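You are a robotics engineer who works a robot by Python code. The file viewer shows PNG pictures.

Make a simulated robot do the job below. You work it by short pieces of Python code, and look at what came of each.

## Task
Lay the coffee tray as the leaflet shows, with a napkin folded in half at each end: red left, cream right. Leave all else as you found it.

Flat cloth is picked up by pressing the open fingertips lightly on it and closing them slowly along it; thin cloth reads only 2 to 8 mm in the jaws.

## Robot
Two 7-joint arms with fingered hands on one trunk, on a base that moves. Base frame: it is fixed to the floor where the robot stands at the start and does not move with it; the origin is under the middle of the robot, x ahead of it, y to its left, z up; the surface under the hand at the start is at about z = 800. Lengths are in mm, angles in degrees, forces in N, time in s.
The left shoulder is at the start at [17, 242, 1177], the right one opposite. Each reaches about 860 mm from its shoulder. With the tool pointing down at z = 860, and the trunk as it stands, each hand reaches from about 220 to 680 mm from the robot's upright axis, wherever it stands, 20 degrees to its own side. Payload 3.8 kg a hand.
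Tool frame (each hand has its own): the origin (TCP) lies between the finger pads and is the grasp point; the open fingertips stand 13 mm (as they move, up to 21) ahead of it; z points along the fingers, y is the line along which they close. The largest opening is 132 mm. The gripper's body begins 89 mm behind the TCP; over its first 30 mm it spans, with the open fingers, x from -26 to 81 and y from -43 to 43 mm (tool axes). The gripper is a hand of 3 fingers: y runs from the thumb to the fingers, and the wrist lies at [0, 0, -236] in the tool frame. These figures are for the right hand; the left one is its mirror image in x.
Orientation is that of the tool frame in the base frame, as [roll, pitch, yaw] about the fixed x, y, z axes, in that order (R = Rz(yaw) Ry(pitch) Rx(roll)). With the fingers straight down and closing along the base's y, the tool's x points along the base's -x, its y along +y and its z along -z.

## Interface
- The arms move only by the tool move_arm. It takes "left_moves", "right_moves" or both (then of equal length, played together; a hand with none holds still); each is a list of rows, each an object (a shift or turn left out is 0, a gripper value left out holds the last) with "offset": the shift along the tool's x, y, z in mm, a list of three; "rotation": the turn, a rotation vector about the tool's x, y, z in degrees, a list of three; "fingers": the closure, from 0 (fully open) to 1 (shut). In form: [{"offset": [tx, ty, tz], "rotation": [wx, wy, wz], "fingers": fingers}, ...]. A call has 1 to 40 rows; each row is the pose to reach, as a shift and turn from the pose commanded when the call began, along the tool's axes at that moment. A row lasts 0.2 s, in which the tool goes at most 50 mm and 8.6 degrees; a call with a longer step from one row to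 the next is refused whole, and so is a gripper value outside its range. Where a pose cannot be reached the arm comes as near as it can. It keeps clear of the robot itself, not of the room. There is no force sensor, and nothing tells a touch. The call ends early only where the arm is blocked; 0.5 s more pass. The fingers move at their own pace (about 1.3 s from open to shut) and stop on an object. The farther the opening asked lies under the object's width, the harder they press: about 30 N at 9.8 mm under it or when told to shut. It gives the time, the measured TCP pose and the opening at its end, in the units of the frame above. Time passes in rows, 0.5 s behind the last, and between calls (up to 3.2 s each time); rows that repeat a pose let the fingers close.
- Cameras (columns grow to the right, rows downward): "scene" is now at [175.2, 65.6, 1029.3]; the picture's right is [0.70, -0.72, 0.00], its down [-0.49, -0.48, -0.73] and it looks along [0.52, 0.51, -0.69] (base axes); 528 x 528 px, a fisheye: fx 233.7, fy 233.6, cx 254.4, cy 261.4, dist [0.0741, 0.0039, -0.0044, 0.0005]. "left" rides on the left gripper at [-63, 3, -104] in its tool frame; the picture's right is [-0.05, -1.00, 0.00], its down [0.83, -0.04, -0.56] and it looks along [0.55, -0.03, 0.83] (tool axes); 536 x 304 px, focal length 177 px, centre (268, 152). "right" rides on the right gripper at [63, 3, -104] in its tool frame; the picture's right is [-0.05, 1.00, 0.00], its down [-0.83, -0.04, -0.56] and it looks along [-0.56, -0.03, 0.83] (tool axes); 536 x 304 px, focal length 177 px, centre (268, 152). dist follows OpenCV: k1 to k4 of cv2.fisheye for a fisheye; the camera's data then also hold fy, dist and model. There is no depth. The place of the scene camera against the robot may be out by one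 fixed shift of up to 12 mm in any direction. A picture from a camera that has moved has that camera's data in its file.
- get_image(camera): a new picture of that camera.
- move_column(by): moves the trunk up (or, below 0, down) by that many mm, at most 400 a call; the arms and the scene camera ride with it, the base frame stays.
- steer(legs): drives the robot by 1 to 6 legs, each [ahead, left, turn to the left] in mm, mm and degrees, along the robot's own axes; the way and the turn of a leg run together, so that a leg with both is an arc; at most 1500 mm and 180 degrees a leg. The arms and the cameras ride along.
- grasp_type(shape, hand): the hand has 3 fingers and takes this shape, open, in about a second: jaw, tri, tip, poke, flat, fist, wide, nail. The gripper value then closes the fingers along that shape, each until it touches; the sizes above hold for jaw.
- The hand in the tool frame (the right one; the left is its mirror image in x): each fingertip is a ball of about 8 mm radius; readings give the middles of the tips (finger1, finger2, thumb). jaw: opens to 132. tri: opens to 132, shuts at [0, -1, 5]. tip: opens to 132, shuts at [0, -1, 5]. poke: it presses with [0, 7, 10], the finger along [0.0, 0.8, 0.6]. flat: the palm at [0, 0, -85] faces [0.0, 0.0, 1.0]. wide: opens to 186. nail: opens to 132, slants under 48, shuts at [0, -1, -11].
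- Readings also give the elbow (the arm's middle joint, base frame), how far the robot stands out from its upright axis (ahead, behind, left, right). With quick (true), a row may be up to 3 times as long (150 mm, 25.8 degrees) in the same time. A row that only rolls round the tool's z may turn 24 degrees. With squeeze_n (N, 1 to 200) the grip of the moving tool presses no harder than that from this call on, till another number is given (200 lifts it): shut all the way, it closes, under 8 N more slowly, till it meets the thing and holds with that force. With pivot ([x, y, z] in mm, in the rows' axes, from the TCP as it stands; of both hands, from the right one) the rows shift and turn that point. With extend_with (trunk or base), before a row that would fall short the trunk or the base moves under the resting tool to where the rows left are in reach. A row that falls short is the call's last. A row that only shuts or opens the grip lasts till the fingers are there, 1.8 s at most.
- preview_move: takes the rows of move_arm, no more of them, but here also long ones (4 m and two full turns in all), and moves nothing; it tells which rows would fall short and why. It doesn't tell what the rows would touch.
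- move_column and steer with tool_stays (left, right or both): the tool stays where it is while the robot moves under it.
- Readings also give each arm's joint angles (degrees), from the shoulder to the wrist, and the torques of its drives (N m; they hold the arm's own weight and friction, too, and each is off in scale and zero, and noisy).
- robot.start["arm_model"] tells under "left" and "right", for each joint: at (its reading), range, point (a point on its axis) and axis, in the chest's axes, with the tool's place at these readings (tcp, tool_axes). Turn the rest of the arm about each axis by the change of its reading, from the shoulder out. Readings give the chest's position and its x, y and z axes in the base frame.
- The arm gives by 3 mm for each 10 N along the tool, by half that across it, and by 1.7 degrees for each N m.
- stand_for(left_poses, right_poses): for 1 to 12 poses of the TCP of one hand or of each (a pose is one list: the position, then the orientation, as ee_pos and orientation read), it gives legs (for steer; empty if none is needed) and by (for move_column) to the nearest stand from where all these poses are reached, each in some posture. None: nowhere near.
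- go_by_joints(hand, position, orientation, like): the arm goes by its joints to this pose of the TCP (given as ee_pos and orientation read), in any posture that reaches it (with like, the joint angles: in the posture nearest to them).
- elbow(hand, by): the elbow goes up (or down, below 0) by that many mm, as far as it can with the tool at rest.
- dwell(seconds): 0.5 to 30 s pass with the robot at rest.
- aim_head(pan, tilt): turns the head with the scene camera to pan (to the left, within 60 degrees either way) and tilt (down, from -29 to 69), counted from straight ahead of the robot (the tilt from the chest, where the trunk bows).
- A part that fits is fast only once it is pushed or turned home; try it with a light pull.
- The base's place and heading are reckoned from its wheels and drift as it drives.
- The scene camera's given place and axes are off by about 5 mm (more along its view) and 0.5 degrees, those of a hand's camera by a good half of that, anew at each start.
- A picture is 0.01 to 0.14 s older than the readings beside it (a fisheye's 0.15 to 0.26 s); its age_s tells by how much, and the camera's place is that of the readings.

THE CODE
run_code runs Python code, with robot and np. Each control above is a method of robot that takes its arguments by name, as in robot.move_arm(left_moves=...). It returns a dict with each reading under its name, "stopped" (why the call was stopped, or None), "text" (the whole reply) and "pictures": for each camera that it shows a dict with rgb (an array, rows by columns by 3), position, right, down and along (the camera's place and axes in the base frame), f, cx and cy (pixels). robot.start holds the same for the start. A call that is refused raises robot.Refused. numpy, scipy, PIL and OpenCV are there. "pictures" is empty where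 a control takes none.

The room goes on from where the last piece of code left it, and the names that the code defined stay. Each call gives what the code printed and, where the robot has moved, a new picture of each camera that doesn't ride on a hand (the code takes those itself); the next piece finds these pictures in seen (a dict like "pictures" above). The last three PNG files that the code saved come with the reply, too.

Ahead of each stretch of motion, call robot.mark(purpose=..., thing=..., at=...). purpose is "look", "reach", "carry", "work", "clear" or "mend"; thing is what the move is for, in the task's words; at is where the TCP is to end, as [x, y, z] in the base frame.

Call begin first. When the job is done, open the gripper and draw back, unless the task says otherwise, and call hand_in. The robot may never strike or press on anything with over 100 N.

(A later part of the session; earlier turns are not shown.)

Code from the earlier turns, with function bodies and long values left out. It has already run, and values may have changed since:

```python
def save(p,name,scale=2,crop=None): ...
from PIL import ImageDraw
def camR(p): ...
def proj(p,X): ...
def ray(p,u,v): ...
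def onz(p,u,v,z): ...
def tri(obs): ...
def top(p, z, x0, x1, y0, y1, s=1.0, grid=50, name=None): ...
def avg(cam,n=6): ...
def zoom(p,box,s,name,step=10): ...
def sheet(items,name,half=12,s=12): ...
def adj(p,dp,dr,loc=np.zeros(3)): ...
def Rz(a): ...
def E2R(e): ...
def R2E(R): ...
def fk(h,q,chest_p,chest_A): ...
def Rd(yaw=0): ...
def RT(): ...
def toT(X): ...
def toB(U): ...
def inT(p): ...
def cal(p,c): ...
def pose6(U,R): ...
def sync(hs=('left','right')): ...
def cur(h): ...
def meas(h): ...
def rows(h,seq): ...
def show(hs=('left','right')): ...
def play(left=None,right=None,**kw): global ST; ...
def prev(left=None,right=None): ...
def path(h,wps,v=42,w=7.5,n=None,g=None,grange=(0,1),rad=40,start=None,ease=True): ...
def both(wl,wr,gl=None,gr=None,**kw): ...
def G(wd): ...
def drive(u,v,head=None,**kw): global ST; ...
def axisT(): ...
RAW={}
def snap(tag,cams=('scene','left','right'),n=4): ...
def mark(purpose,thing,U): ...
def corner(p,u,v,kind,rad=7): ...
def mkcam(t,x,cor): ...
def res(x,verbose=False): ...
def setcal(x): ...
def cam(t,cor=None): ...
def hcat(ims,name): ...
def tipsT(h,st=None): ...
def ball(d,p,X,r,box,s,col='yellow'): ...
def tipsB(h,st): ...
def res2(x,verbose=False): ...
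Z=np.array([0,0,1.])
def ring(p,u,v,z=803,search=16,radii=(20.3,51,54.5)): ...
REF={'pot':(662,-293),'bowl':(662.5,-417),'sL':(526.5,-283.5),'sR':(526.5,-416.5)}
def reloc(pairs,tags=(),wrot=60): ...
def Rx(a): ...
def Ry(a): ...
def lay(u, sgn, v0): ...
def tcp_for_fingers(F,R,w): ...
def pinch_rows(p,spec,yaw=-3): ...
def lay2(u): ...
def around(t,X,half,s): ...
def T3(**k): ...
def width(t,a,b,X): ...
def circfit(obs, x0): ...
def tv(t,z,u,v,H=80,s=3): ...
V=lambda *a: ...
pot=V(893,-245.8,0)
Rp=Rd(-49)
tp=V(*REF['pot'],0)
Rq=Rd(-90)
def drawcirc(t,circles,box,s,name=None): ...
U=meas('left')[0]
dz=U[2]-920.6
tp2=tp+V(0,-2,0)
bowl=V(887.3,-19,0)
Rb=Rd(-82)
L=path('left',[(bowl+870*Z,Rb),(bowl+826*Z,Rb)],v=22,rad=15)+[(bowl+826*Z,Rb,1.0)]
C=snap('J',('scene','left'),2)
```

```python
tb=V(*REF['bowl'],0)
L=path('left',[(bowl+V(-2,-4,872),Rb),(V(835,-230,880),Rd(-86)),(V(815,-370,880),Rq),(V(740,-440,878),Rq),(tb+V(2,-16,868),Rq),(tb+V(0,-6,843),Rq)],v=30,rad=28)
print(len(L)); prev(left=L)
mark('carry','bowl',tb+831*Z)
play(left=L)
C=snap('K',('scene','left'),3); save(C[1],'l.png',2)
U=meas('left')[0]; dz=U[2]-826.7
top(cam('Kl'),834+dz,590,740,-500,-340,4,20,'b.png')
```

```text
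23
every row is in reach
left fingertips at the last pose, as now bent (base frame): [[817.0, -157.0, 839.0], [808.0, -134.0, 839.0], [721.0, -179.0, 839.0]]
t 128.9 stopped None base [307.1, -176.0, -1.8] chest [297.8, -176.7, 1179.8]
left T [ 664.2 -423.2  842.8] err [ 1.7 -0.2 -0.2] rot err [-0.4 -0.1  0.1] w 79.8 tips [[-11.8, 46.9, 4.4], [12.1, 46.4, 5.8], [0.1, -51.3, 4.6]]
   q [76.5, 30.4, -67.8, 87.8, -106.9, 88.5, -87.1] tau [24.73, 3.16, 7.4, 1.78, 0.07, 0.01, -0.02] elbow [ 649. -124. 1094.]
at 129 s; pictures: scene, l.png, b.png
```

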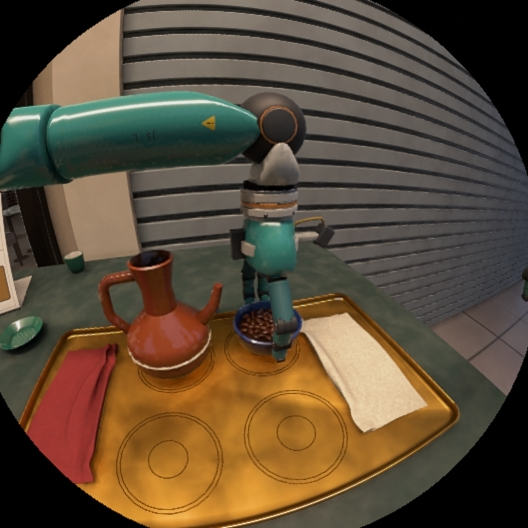

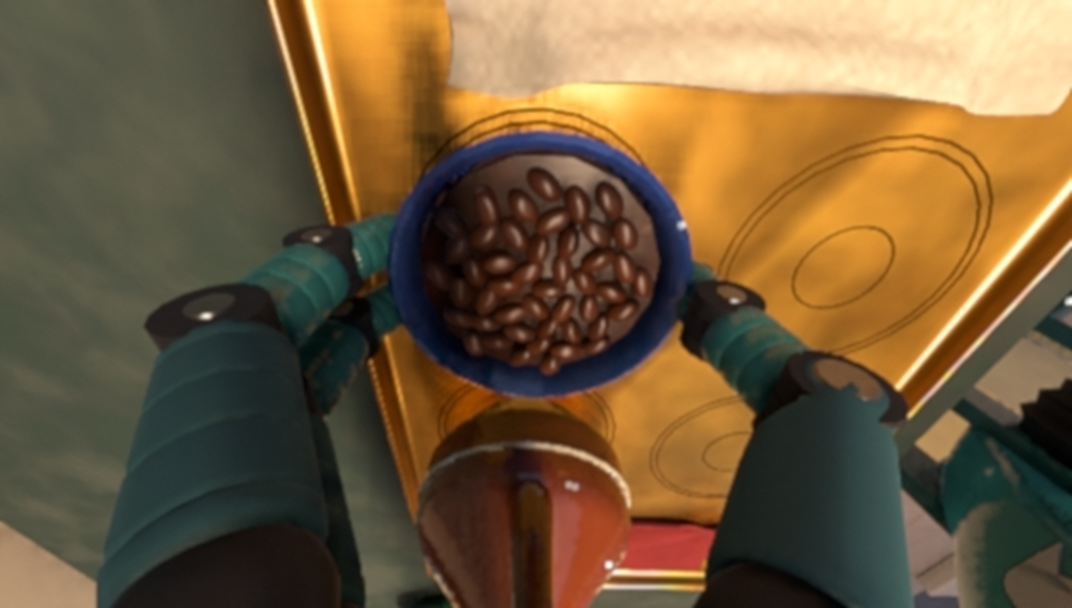

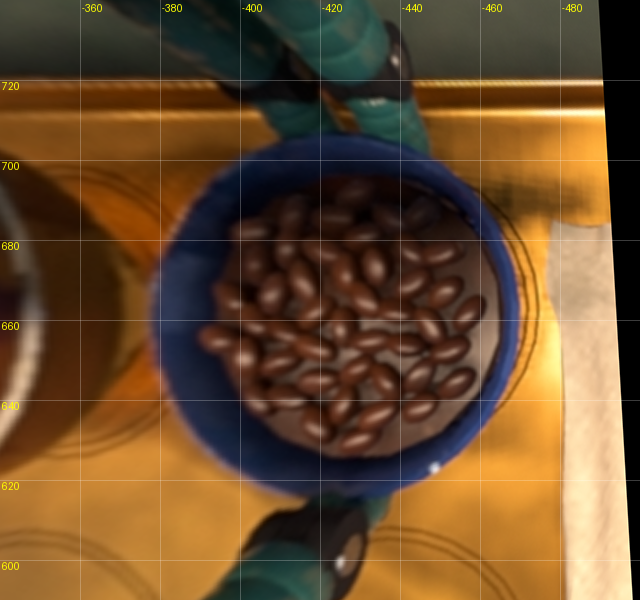

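```python
tb2=V(663.3,-416.5,0)
mark('carry','bowl',tb2+831*Z)
play(left=[(tb2+V(0,-3,839),Rq,None),(tb2+835*Z,Rq,None),(tb2+832.5*Z,Rq,None),(tb2+831*Z,Rq,None)])
sA=V(740,7,0); Rs=Rd(-45)
mark('clear','bowl',tb2+990*Z)
L=[(tb2+831*Z,Rq,G(106))]
L+=path('left',[(tb2+V(0,-3,875),Rq),(tb2+V(10,-6,1000),Rq),(V(705,-190,1003),Rd(-65)),(sA+V(-5,-30,945),Rd(-48)),(sA+890*Z,Rs)],start=(tb2+831*Z,Rq),v=44,rad=25,g=G(118),grange=(.4,1))
print(len(L)); play(left=L)
C=snap('L',('scene','left'),3); save(C[1],'l.png',2)
top(cam('Ll'),816,670,810,-60,80,4,20,'b.png')
drawcirc('Ls',[(662.5,-417,839,46)],(180,260,340,400),5,'a.png')
```

```text
t 129.9 stopped None base [307.1, -176.1, -1.8] chest [297.8, -176.7, 1179.8]
left T [ 664.3 -415.4  830.8] err [ 1.   1.1 -0.2] rot err [-0.4 -0.1  0.1] w 79.8 tips [[-11.8, 46.9, 4.4], [12.2, 47.9, 4.5], [0.1, -51.3, 4.6]]
   q [75.3, 30.9, -68.5, 88.1, -107.8, 87.4, -87.5] tau [24.97, 2.89, 7.23, 1.49, 0.02, -0.01, -0.07] elbow [ 646. -115. 1089.]
18
t 135.3 stopped None base [307.2, -176.1, -1.8] chest [300.8, -176.5, 1177.3]
left T [739.4   7.9 892.7] err [-0.6  0.9  2.7] rot err [-0.4 -0.3 -0.2] w 118.3 tips [[-11.9, 67.2, 6.7], [11.9, 67.0, 6.8], [0.1, -68.0, 3.5]]
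   q [49.2, 98.5, -55.7, 109.3, -85.7, 69.8, -87.7] tau [11.81, 9.35, 6.59, -0.08, -0.02, 0.04, -0.09] elbow [ 526.  195. 1225.]
at 135 s; pictures: scene, l.png, b.png, a.png
```

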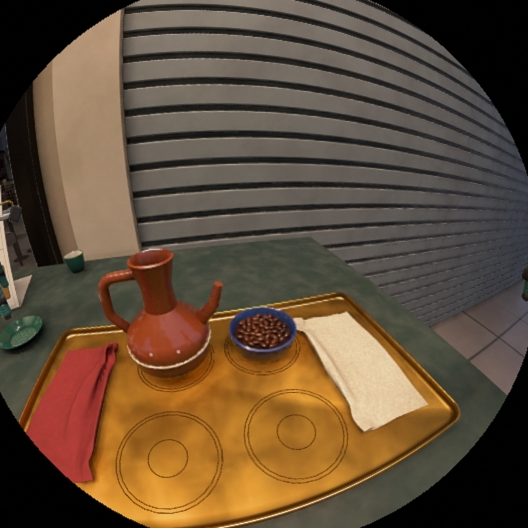

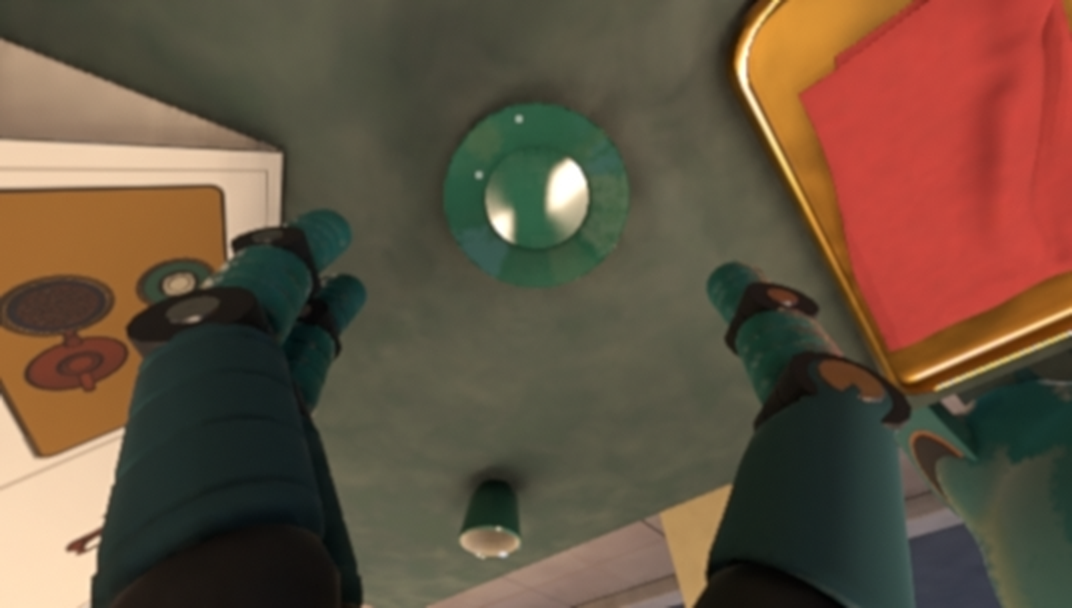

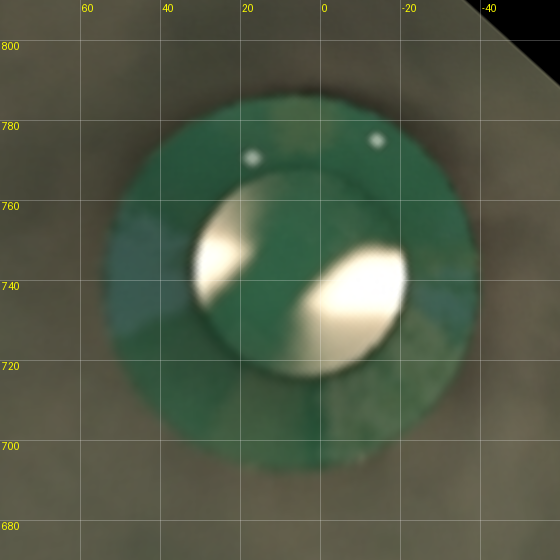

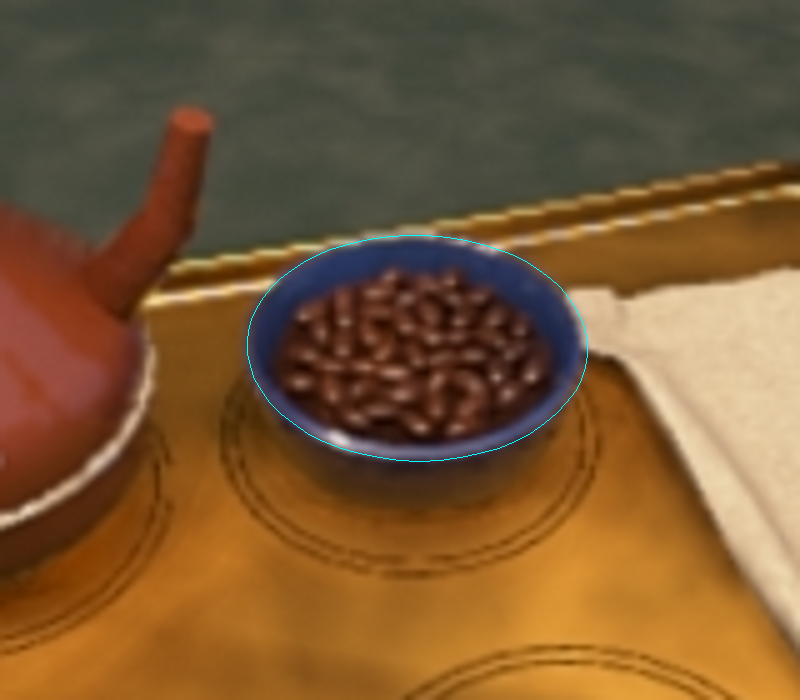

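```python
sA=V(739.5,7,0)
mark('reach','saucer',sA+817*Z)
L=path('left',[(sA+817*Z,Rs)],v=20,g=G(110))+[(sA+817*Z,Rs,1.0)]
play(left=L,squeeze_n=10)
C=snap('M',('scene','left'),2); save(C[1],'l.png',2); around('Ms',sA+820*Z,35,9).save('a.png')
```

```text
t 138.6 stopped None base [307.1, -176.0, -1.8] chest [300.5, -176.4, 1177.4]
left T [740.8   8.5 817.1] err [1.3 1.5 0.1] rot err [-0.4 -0.2 -0.2] w 79.7 tips [[-12.7, 46.3, 5.4], [12.1, 47.3, 4.4], [0.0, -53.0, 3.9]]
   q [44.1, 91.2, -59.0, 104.9, -93.2, 63.5, -86.6] tau [13.32, 9.94, 6.73, 0.33, 0.04, -0.06, -0.04] elbow [ 540.  191. 1184.]
at 139 s; pictures: scene, l.png, a.png
```

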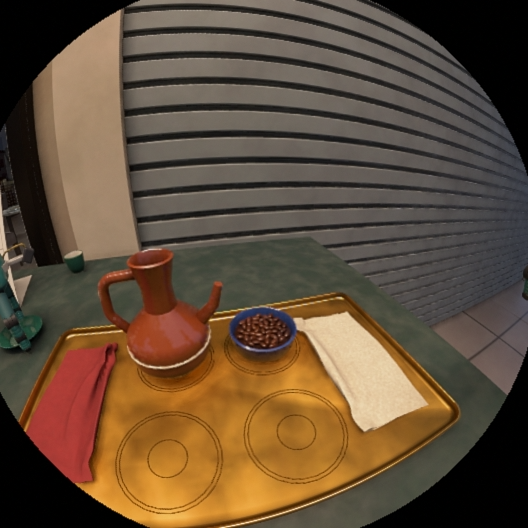

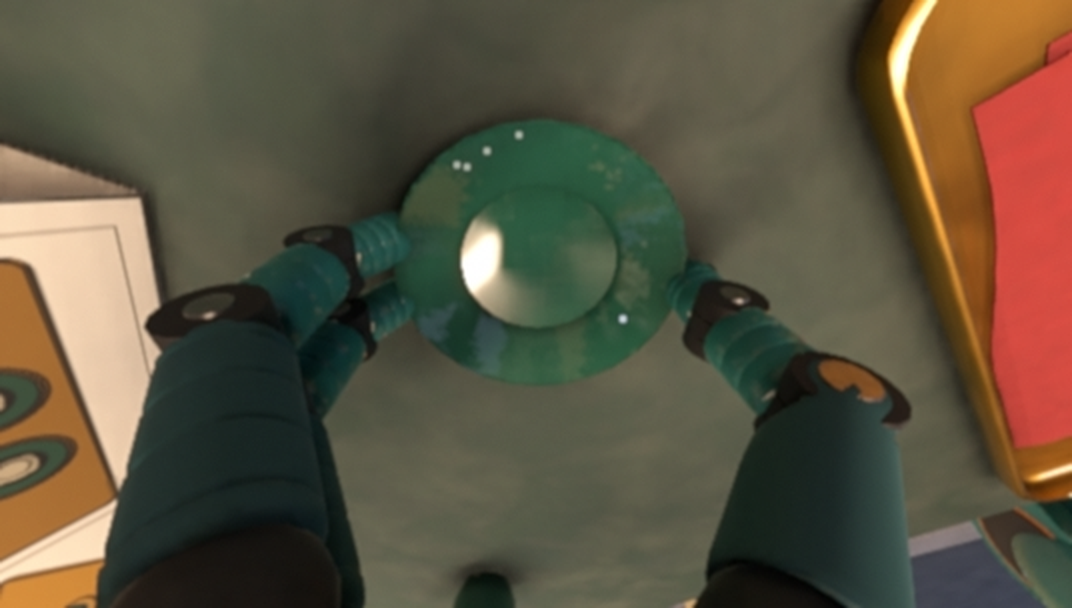

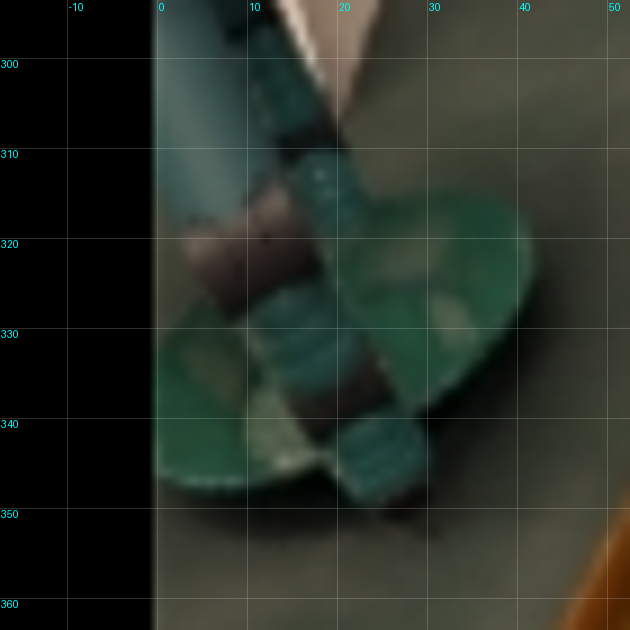

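```python
tr=V(*REF['sR'],0)
Lall=path('left',[(sA+V(-3,-2,868),Rs),(V(600,-130,880),Rs),(V(532,-220,880),Rs),(tr+V(2,40,872),Rs),(tr+836*Z,Rs)],v=32,rad=28)
print(len(Lall)); prev(left=Lall)
mark('carry','saucer',tr+822*Z)
play(left=path('left',[(sA+V(-2,-1,850),Rs)],n=3,ease=False))
C=snap('N',('scene','left'),2); save(C[1],'l.png',2)
```

```text
20
every row is in reach
left fingertips at the last pose, as now bent (base frame): [[669.0, -166.0, 831.0], [647.0, -155.0, 831.0], [616.0, -251.0, 832.0]]
t 139.7 stopped None base [307.1, -176.1, -1.8] chest [300.5, -176.4, 1177.4]
left T [739.    7.2 851.4] err [1.5 1.2 1.4] rot err [-0.4 -0.4 -0.2] w 78.5 tips [[-12.7, 46.3, 5.4], [12.1, 47.3, 4.4], [0.1, -51.7, 3.6]]
   q [45.6, 94.8, -57.0, 107.9, -90.2, 66.1, -86.5] tau [12.28, 10.42, 6.74, 0.01, 0.11, -0.02, -0.12] elbow [ 535.  194. 1205.]
at 140 s; pictures: scene, l.png
```

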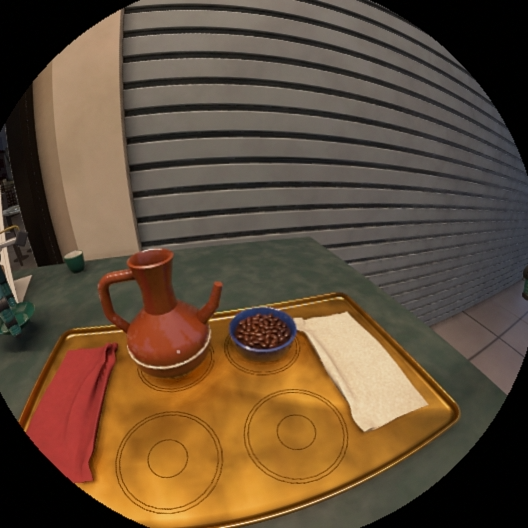

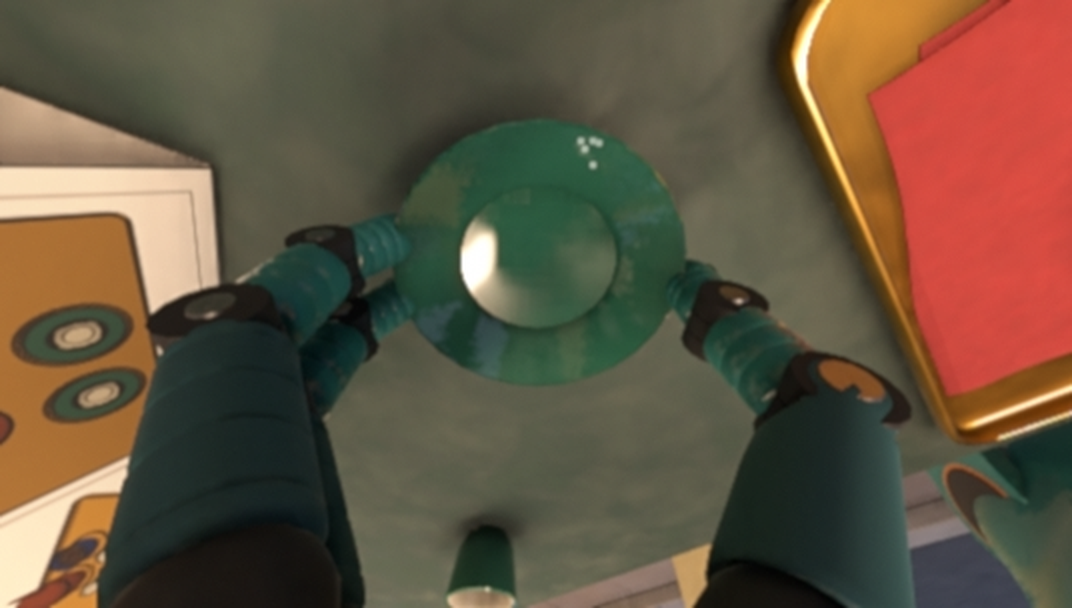

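```python
L=path('left',[(V(715,-18,878),Rs),(V(600,-130,880),Rs),(V(532,-220,880),Rs),(tr+V(2,40,872),Rs),(tr+836*Z,Rs)],v=32,rad=28)
play(left=L)
C=snap('O',('scene','left'),3); save(C[1],'l.png',2)
U=meas('left')[0]; dz=U[2]-817.1
hcat([top(cam('Ol'),816+dz,450,600,-490,-340,4,20),top(cam('Ol'),804,450,600,-490,-340,4,20)],'b.png')
print(ring(cam('Ol'),*REF['sL']),ring(cam('Ol'),*REF['sR']))
```

```text
t 143.9 stopped None base [307.1, -176.0, -1.8] chest [298.2, -176.1, 1179.5]
left T [ 526.2 -415.2  836.1] err [-0.3  1.3  0.1] rot err [-0.2  0.2 -0.1] w 69.8 tips [[-12.8, 40.4, 5.0], [11.6, 41.1, 5.0], [-0.3, -47.5, 4.2]]
   q [72.4, 25.8, -70.8, 109.1, -112.2, 94.1, -18.7] tau [20.7, 1.64, 6.73, 1.92, -0.07, -0.1, -0.04] elbow [ 635. -134. 1060.]
(array([ 526., -281.]), np.float64(16.775029297026745)) (array([ 525.75, -402.25]), np.float64(6.867847045513668))
at 144 s; pictures: scene, l.png, b.png
```

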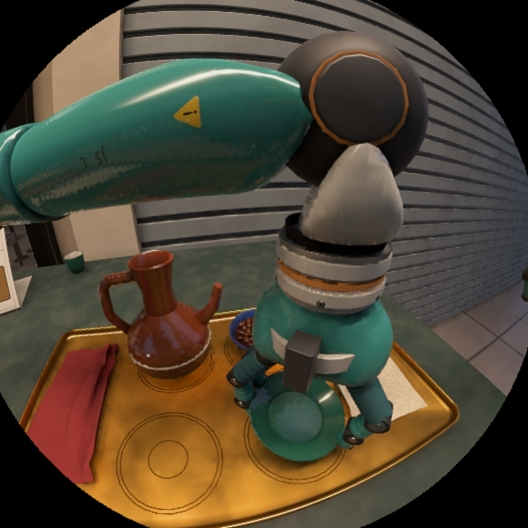

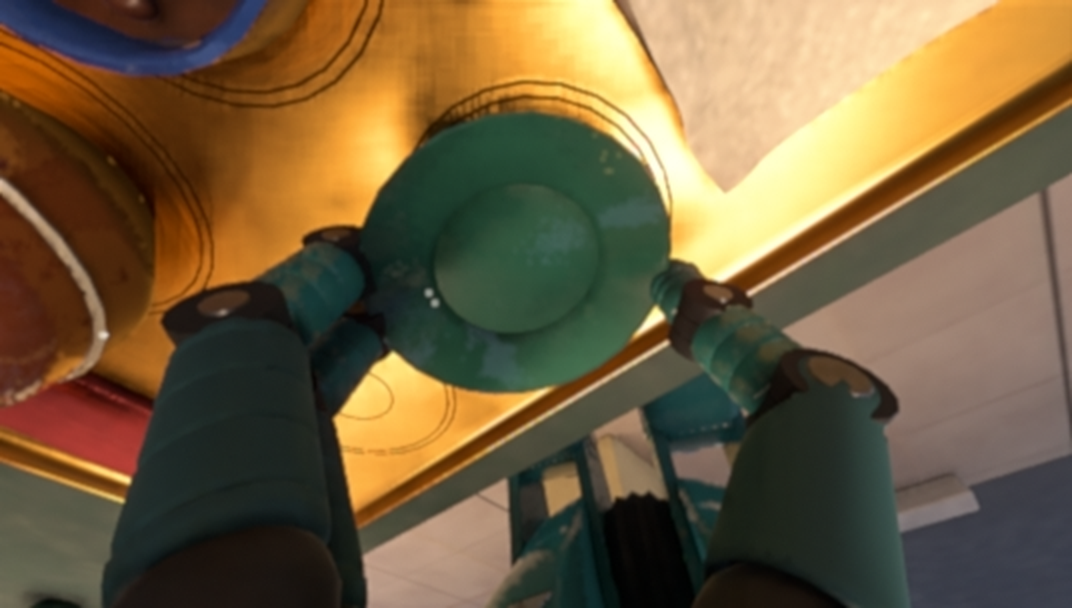

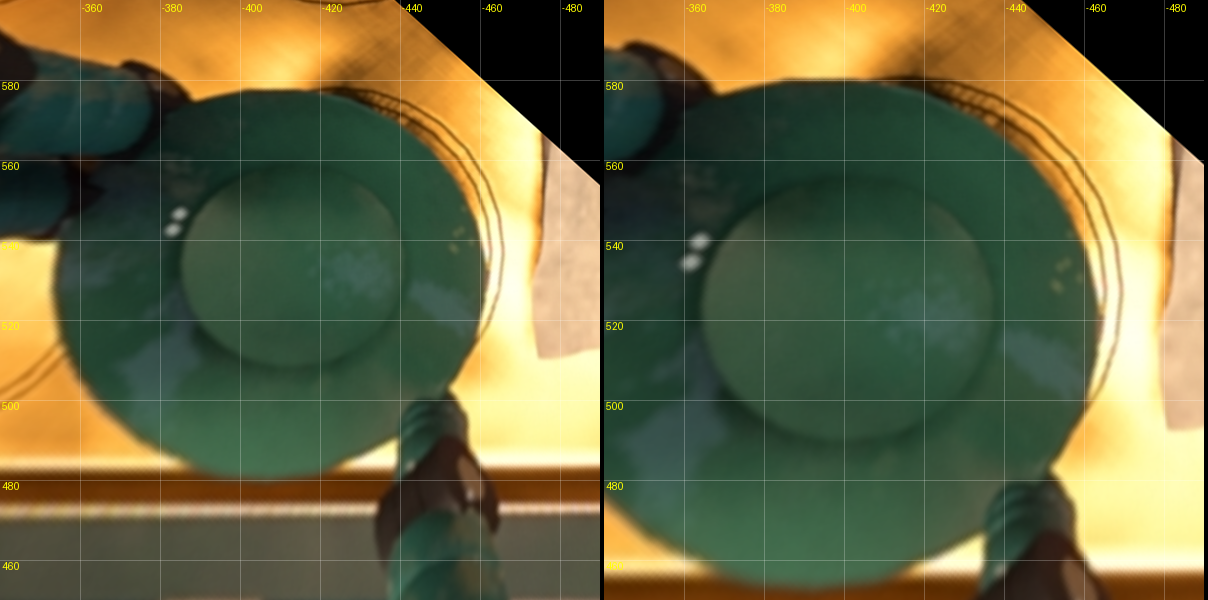

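```python
tr2=V(524,-420.3,0)
mark('carry','saucer',tr2+820*Z)
L=[(tr2+V(1,1,830),Rs,None),(tr2+825*Z,Rs,None),(tr2+821.5*Z,Rs,None),(tr2+819.8*Z,Rs,None)]
L+=[(tr2+(819.6+.25*(i%2))*Z,Rs,G(w)) for i,w in enumerate((74,80,86,92,98,104))]
play(left=L)
C=snap('P',('scene','left'),3); save(C[1],'l.png',2)
top(cam('Pl'),821,450,600,-490,-340,4,20,'b.png')
```

```text
t 148.3 stopped None base [307.1, -176.0, -1.8] chest [298.2, -176.2, 1179.5]
left T [ 525.2 -420.   820.4] err [1.2 0.3 0.5] rot err [-0.3  0.1 -0.1] w 100.9 tips [[-11.9, 59.1, 5.7], [12.0, 59.7, 5.8], [0.4, -60.7, 3.9]]
   q [71.4, 24.6, -72.4, 107.0, -114.0, 92.5, -19.4] tau [20.69, 1.83, 6.51, 2.24, 0.05, -0.02, -0.06] elbow [ 630. -140. 1054.]
at 148 s; pictures: scene, l.png, b.png
```

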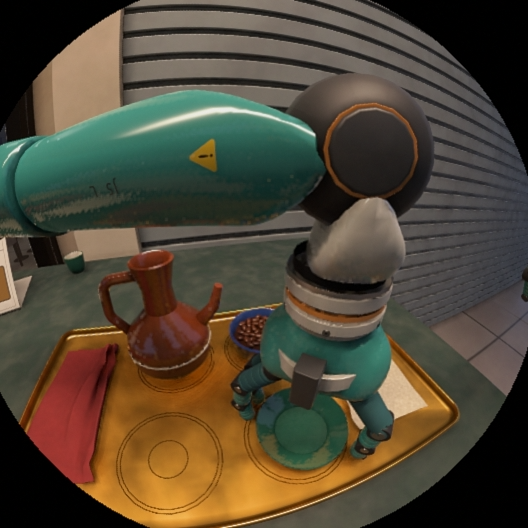

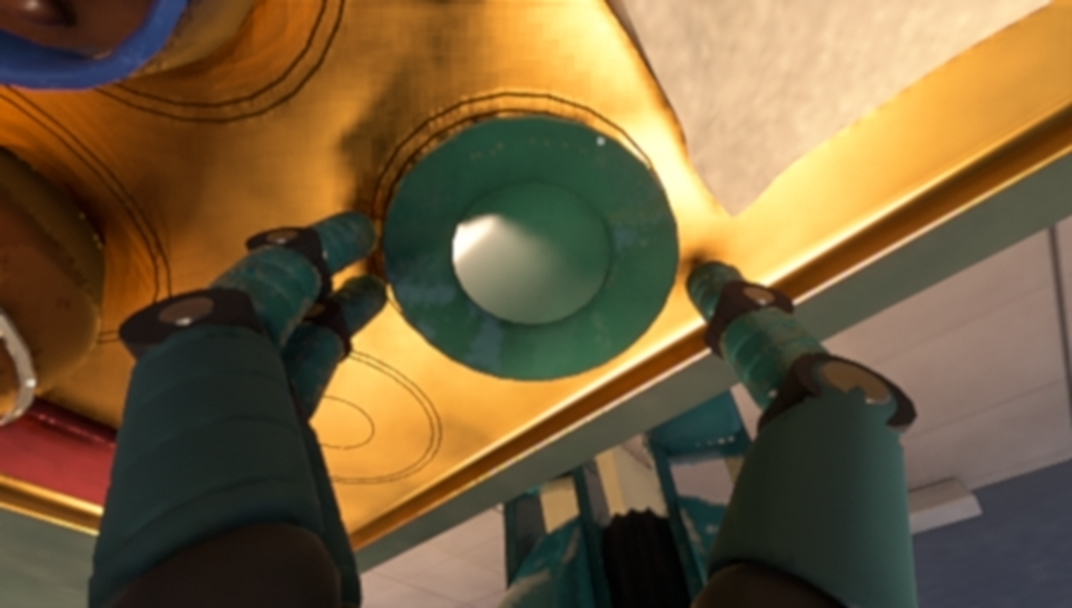

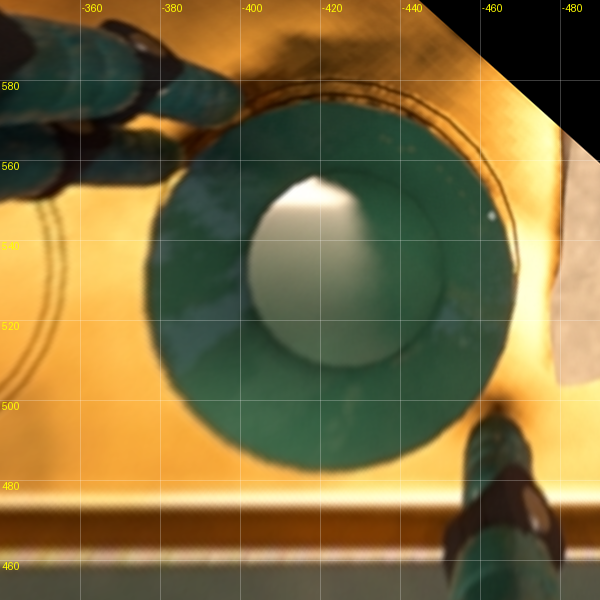

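```python
d=ray(cam('0s'),20,102); c=cam('0s')['position']; print('box lid ray',[(c+d*(v-c[1])/d[1]).round() for v in(800,1000,1200)])
ax=axisT(); S3=np.array([150,335.]); off=V(S3[0]-ax[0],S3[1]-ax[1],0)
sB=V(577,526,0)
mark('clear','saucer',sB+905*Z-off)
L=path('left',[(tr2+V(0,2,885),Rs),(V(528,-230,900),Rs),(sB+905*Z-off,Rs)],v=44,rad=28,g=G(116),grange=(.3,1))
print(len(L)); play(left=L)
C=snap('Q',('scene',),3)
top(cam('Qs'),821,420,780,-640,-60,2,20,'b.png')
mark('reach','saucer',sB+905*Z)
drive(*S3); show()
C=snap('R'); save(C[1],'l.png',2)
hcat([top(cam('Rl'),816,500,650,450,600,3,20),top(cam('Rs'),816,500,650,450,600,3,20),top(cam('Rs'),848,480,630,150,300,3,20)],'a.png')
```

```text
box lid ray [array([ 481.,  800., 1074.]), array([ 554., 1000., 1087.]), array([ 627., 1200., 1100.])]
13
t 151.8 stopped None base [307.1, -176.0, -1.8] chest [298.2, -176.2, 1179.5]
left T [652.3 -85.3 904.9] err [-0.1  0.5 -0.1] rot err [-0.3  0.1 -0.1] w 114.7 tips [[-12.0, 65.6, 4.9], [11.9, 66.5, 5.2], [0.4, -66.9, 3.8]]
   q [53.1, 93.4, -54.2, 130.3, -92.5, 76.0, -61.0] tau [12.94, 7.07, 6.21, 0.54, -0.05, 0.1, 0.01] elbow [ 544.  183. 1215.]
leg [-299.  539.    0.] 0 stopped None axis T [144.7 318.7 -21.9]
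t 157.3 stopped None base [26.1, 355.2, -1.7] chest [13.2, 355.6, 1178.8]
left T [566.4 512.8 905.5] err [0. 0. 0.] rot err [0. 0. 0.] w 114.7 tips [[-12.0, 65.6, 4.9], [11.9, 66.5, 5.2], [0.4, -66.9, 3.8]]
   q [53.1, 93.4, -54.2, 130.3, -92.6, 76.1, -60.9] tau [12.64, 7.48, 5.95, 0.18, 0.02, -0.01, -0.07] elbow [ 463.  782. 1214.]
right T [ 368.2 -100.6  961.6] err [0. 0. 0.] rot err [0. 0. 0.] w 82.2 tips [[12.2, 49.9, 5.5], [-11.7, 50.3, 4.9], [0.2, -51.0, 4.1]]
   q [70.1, 87.1, -59.0, 123.9, 94.8, -85.0, -38.4] tau [9.62, 6.02, 5.13, -0.8, -0.05, -0.27, -0.13] elbow [ 100. -234. 1221.]
at 157 s; pictures: scene, b.png, l.png, a.png
```

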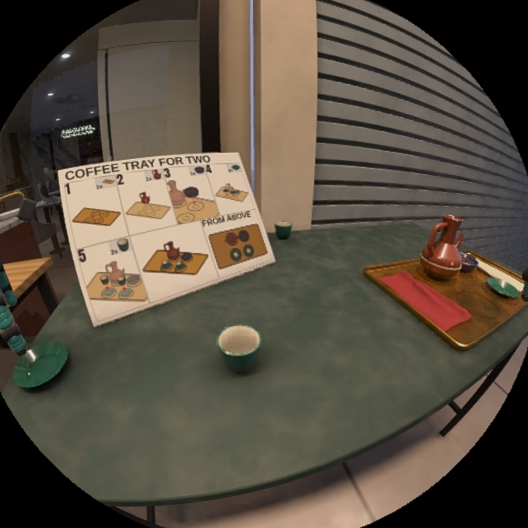

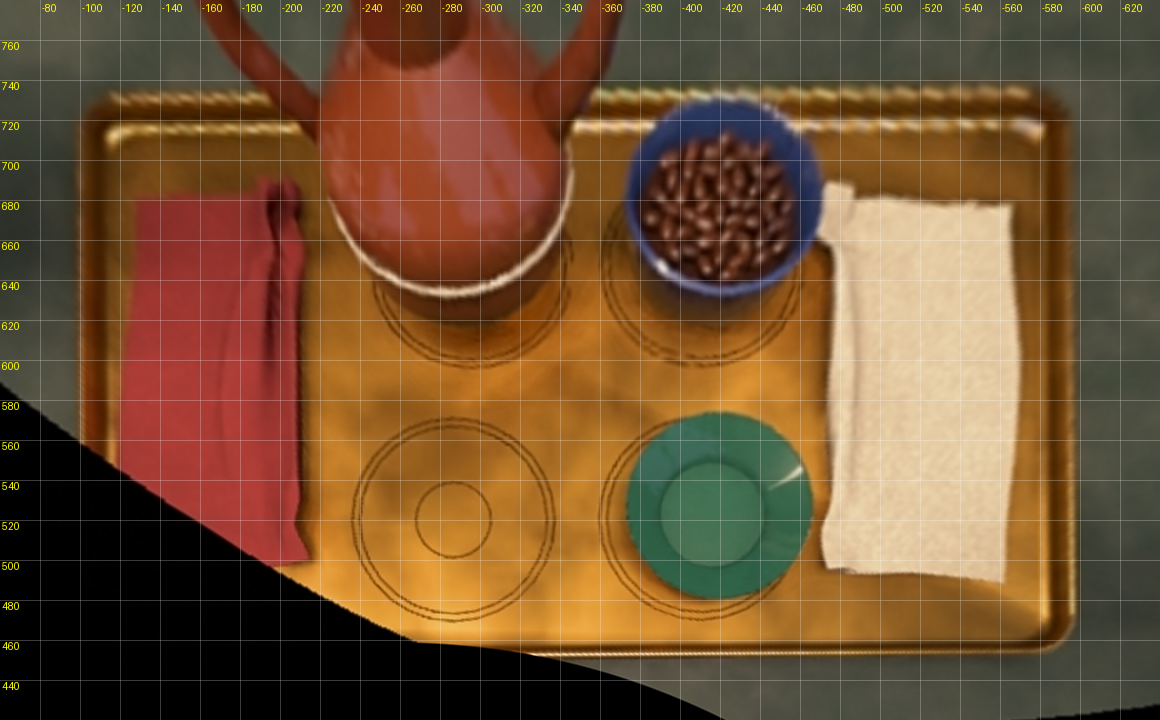

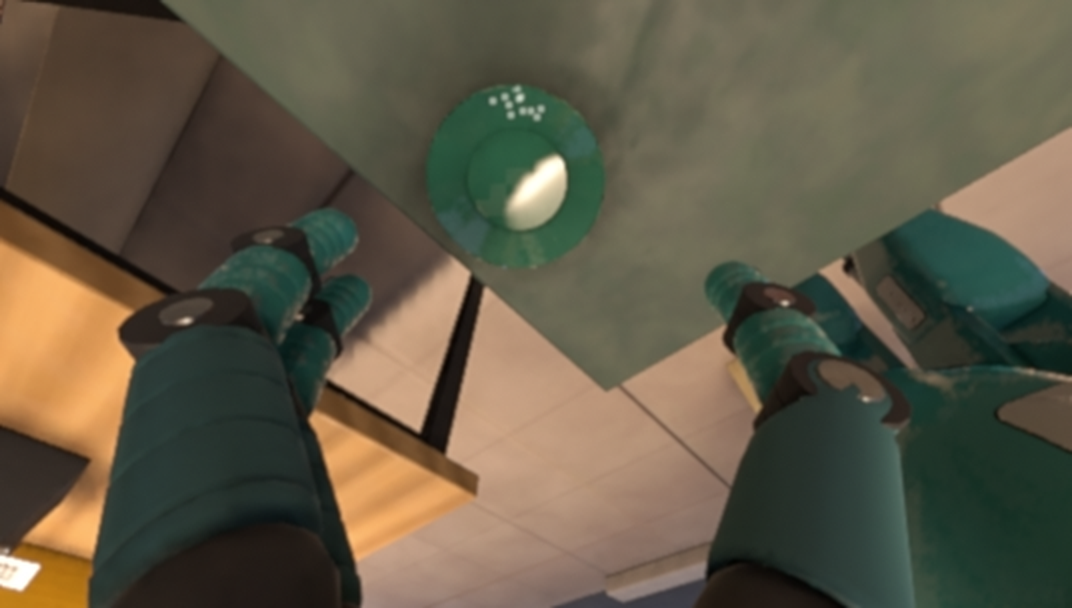

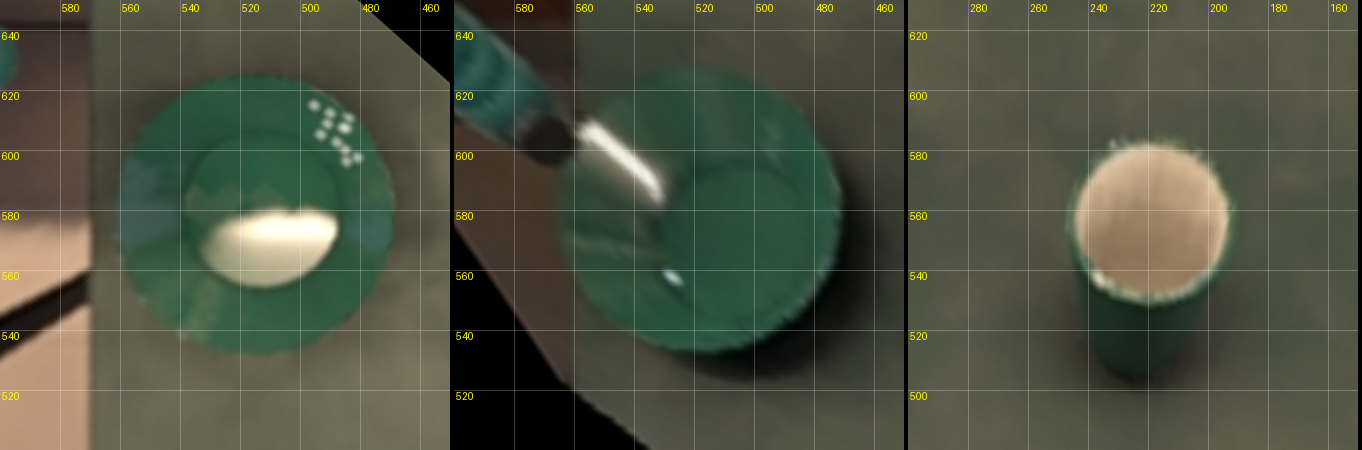

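```python
reloc([((578.7,515.5),(578,526)),((554.5,219),(555,229.5))],('Rl','Rs','Rr'),wrot=600)
sB=V(578,526,0); c1=V(555,229.5,0); Rc=Rd(40)
mark('reach','saucer and cup',sB+818*Z)
Rr=path('right',[(V(500,120,945),Rd(25)),(c1+895*Z,Rc)],v=44,rad=30,g=G(84))
n=len(Rr); L=path('left',[(sB+870*Z,Rs),(sB+818.3*Z,Rs)],n=n,g=G(110),rad=15)
print(n); play(left=L,right=Rr)
C=snap('S',n=3); save(C[1],'l.png',2); save(C[2],'r.png',2)
hcat([top(cam('Sl'),816,500,650,450,600,3,20),top(cam('Sr'),848,480,630,150,300,3,20)],'a.png')
```

```text
reloc [ 0.08 10.23  0.03] res [ 0.5  0.  -0.5 -0.   0.3] COR [-2.17  4.45  1.87]
11
t 159.8 stopped None base [26.0, 355.3, -1.7] chest [13.5, 355.6, 1178.6]
left T [580.5 526.6 818. ] err [ 2.5  0.6 -0.3] rot err [0.3 0.  0.1] w 110.0 tips [[-12.3, 63.1, 5.7], [11.5, 63.0, 4.8], [0.1, -63.7, 4.1]]
   q [46.3, 85.0, -59.6, 122.9, -104.9, 70.6, -61.4] tau [12.63, 8.42, 5.99, 1.06, -0.01, -0.06, 0.0] elbow [ 474.  786. 1160.]
right T [555.9 229.4 893.8] err [ 0.9 -0.1 -1.2] rot err [ 0.1  0.2 -0. ] w 82.2 tips [[12.2, 49.9, 5.5], [-11.7, 50.3, 4.9], [0.2, -51.0, 4.1]]
   q [88.3, 20.9, -72.1, 85.9, 80.9, -89.4, -70.0] tau [15.93, 2.98, 5.36, 0.88, -0.12, -0.2, -0.11] elbow [ 383.  -15. 1141.]
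at 160 s; pictures: scene, l.png, r.png, a.png
```

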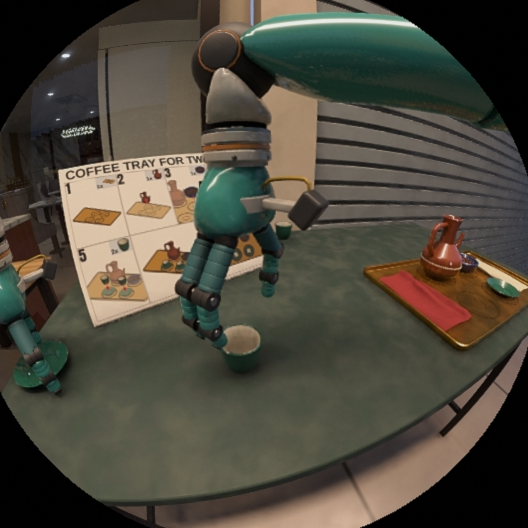

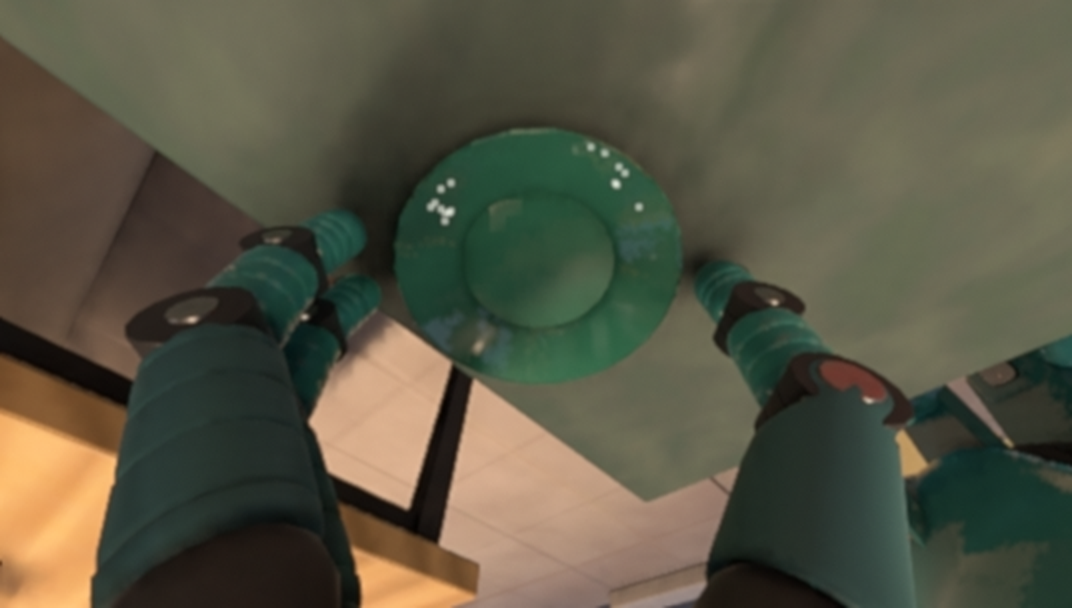

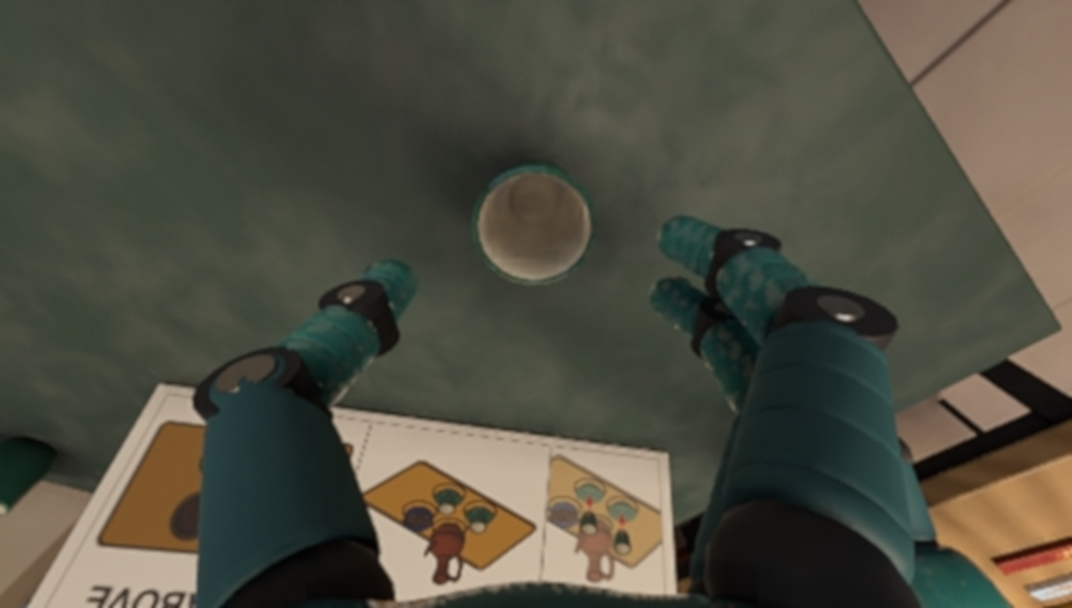

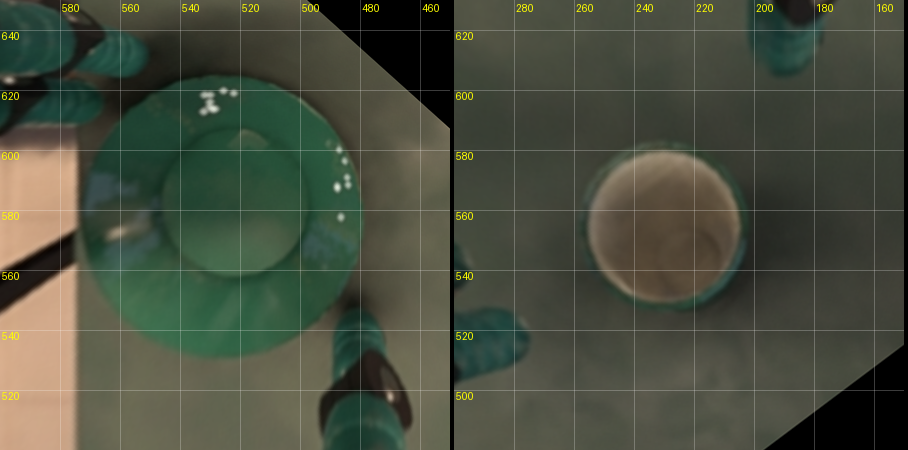

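```python
c1=V(554.8,230,0)
mark('reach','cup',c1+834*Z)
Rr=path('right',[(c1+834*Z,Rc)],v=20,g=G(72))
Rr+=[(c1+834*Z,Rc,1.0)]
L=[(sB+V(-1,0,818.3),Rs,None)]*(len(Rr)-1)+[(sB+V(-1,0,818.3),Rs,1.0)]
play(left=L,right=Rr,squeeze_n=6)
ax=axisT(); S2=np.array([222,-276.]); off=V(S2[0]-ax[0],S2[1]-ax[1],0)
C=snap('T',('left','right'),2)
save(C[0],'l.png',2); save(C[1],'r.png',2)
wl=[(sB+V(-3,-3,875),Rs),(V(526,-262,878)-off,Rs)]; wr=[(c1+V(0,-3,892),Rc),(V(510,-600,900)-off,Rd(20))]
m=both(wl,wr,v=30,rad=22); print(len(m['left'])); prev(**m)
```

```text
t 163.4 stopped None base [26.0, 355.4, -1.7] chest [13.6, 355.7, 1178.6]
left T [578.7 525.7 818.1] err [ 1.7 -0.3 -0.2] rot err [ 0.3 -0.  -0. ] w 83.5 tips [[-11.9, 48.7, 5.3], [11.5, 49.6, 5.5], [-0.6, -52.1, 4.1]]
   q [46.3, 84.9, -59.7, 123.2, -105.1, 70.6, -61.1] tau [13.14, 8.12, 6.22, 1.23, 0.06, 0.02, -0.05] elbow [ 474.  786. 1160.]
right T [555.9 230.2 832.2] err [ 1.1  0.2 -1.8] rot err [ 0.1  0.2 -0.1] w 42.5 tips [[11.5, 29.4, 4.6], [-12.0, 28.2, 6.5], [0.0, -30.7, 3.8]]
   q [83.2, 18.6, -75.7, 82.9, 75.8, -84.6, -71.2] tau [16.37, 1.89, 5.54, 0.96, -0.04, -0.29, -0.16] elbow [ 375.  -10. 1106.]
13
every row is in reach
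left fingertips at the last pose, as now bent (base frame): [[340.0, 513.0, 872.0], [318.0, 523.0, 872.0], [286.0, 427.0, 873.0]]
right fingertips at the last pose, as now bent (base frame): [[380.0, 164.0, 895.0], [398.0, 180.0, 893.0], [428.0, 126.0, 896.0]]
at 163 s; pictures: scene, l.png, r.png
```

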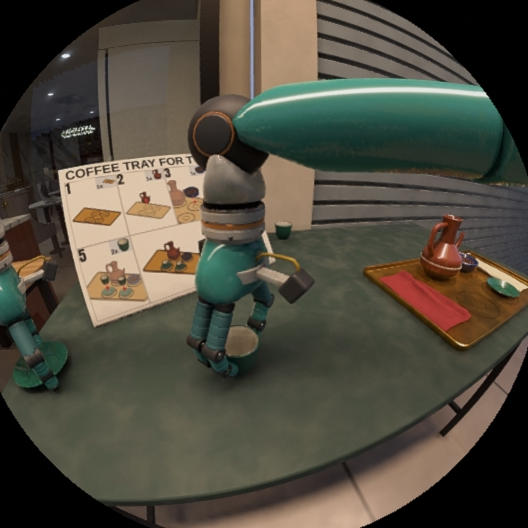

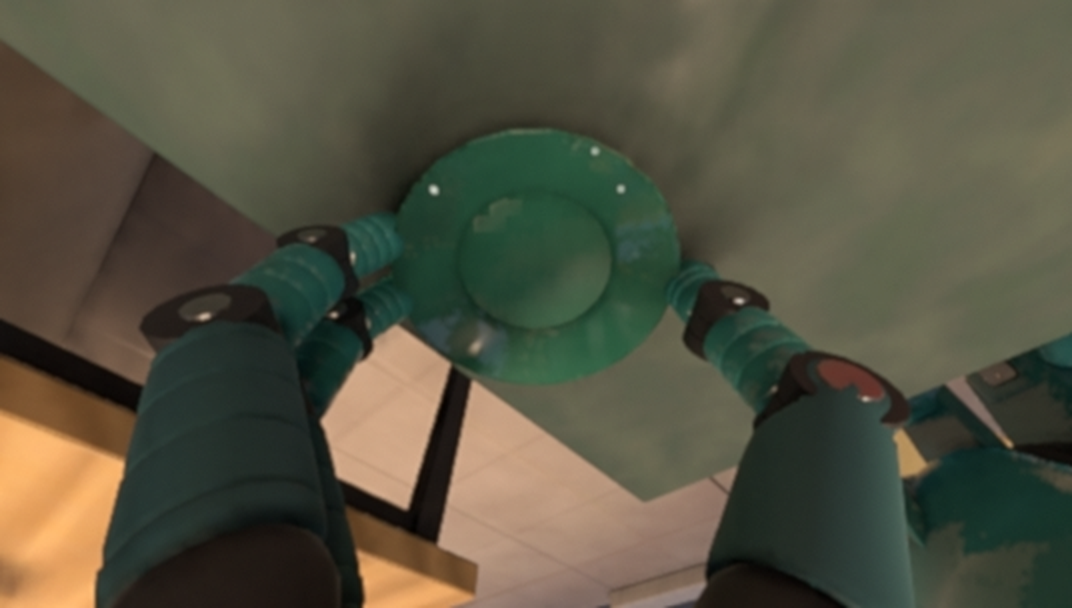

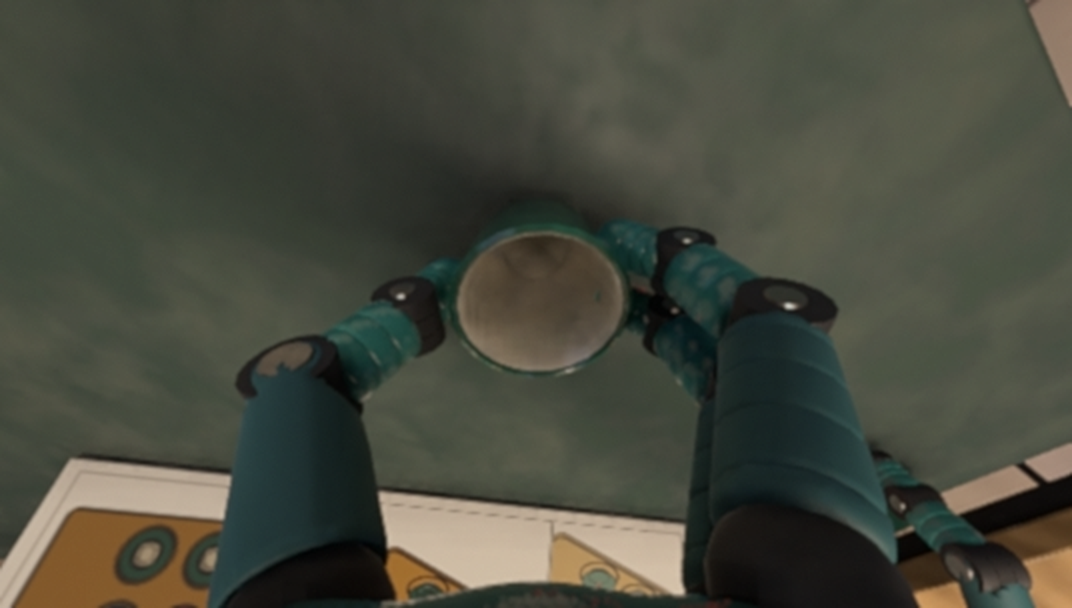

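```python
mark('carry','saucer and cup',V(526,-262,878)-off)
play(**m)
C=snap('U',('left','right'),2); save(C[0],'l.png',2); save(C[1],'r.png',2)
```

```text
t 166.6 stopped None base [26.0, 355.4, -1.7] chest [14.9, 356.4, 1178.6]
left T [449.2 344.1 877.7] err [ 0.6  0.9 -0.3] rot err [ 0.3 -0.  -0. ] w 82.7 tips [[-12.7, 48.1, 5.1], [11.5, 49.6, 5.5], [-0.6, -52.1, 4.1]]
   q [65.1, 51.3, -63.8, 136.7, -107.1, 96.6, -17.9] tau [16.84, 4.27, 5.97, 1.71, 0.02, -0.09, -0.11] elbow [ 559.  619. 1088.]
right T [433.4   5.7 899. ] err [ 0.8  0.5 -1. ] rot err [-0.   0.1  0.2] w 42.4 tips [[11.5, 29.4, 4.6], [-12.0, 28.2, 6.5], [0.0, -30.7, 3.8]]
   q [74.0, 64.0, -67.2, 118.9, 83.2, -85.7, -61.6] tau [13.65, 4.13, 5.32, -0.02, -0.06, -0.36, -0.1] elbow [ 216. -195. 1158.]
at 167 s; pictures: scene, l.png, r.png
```

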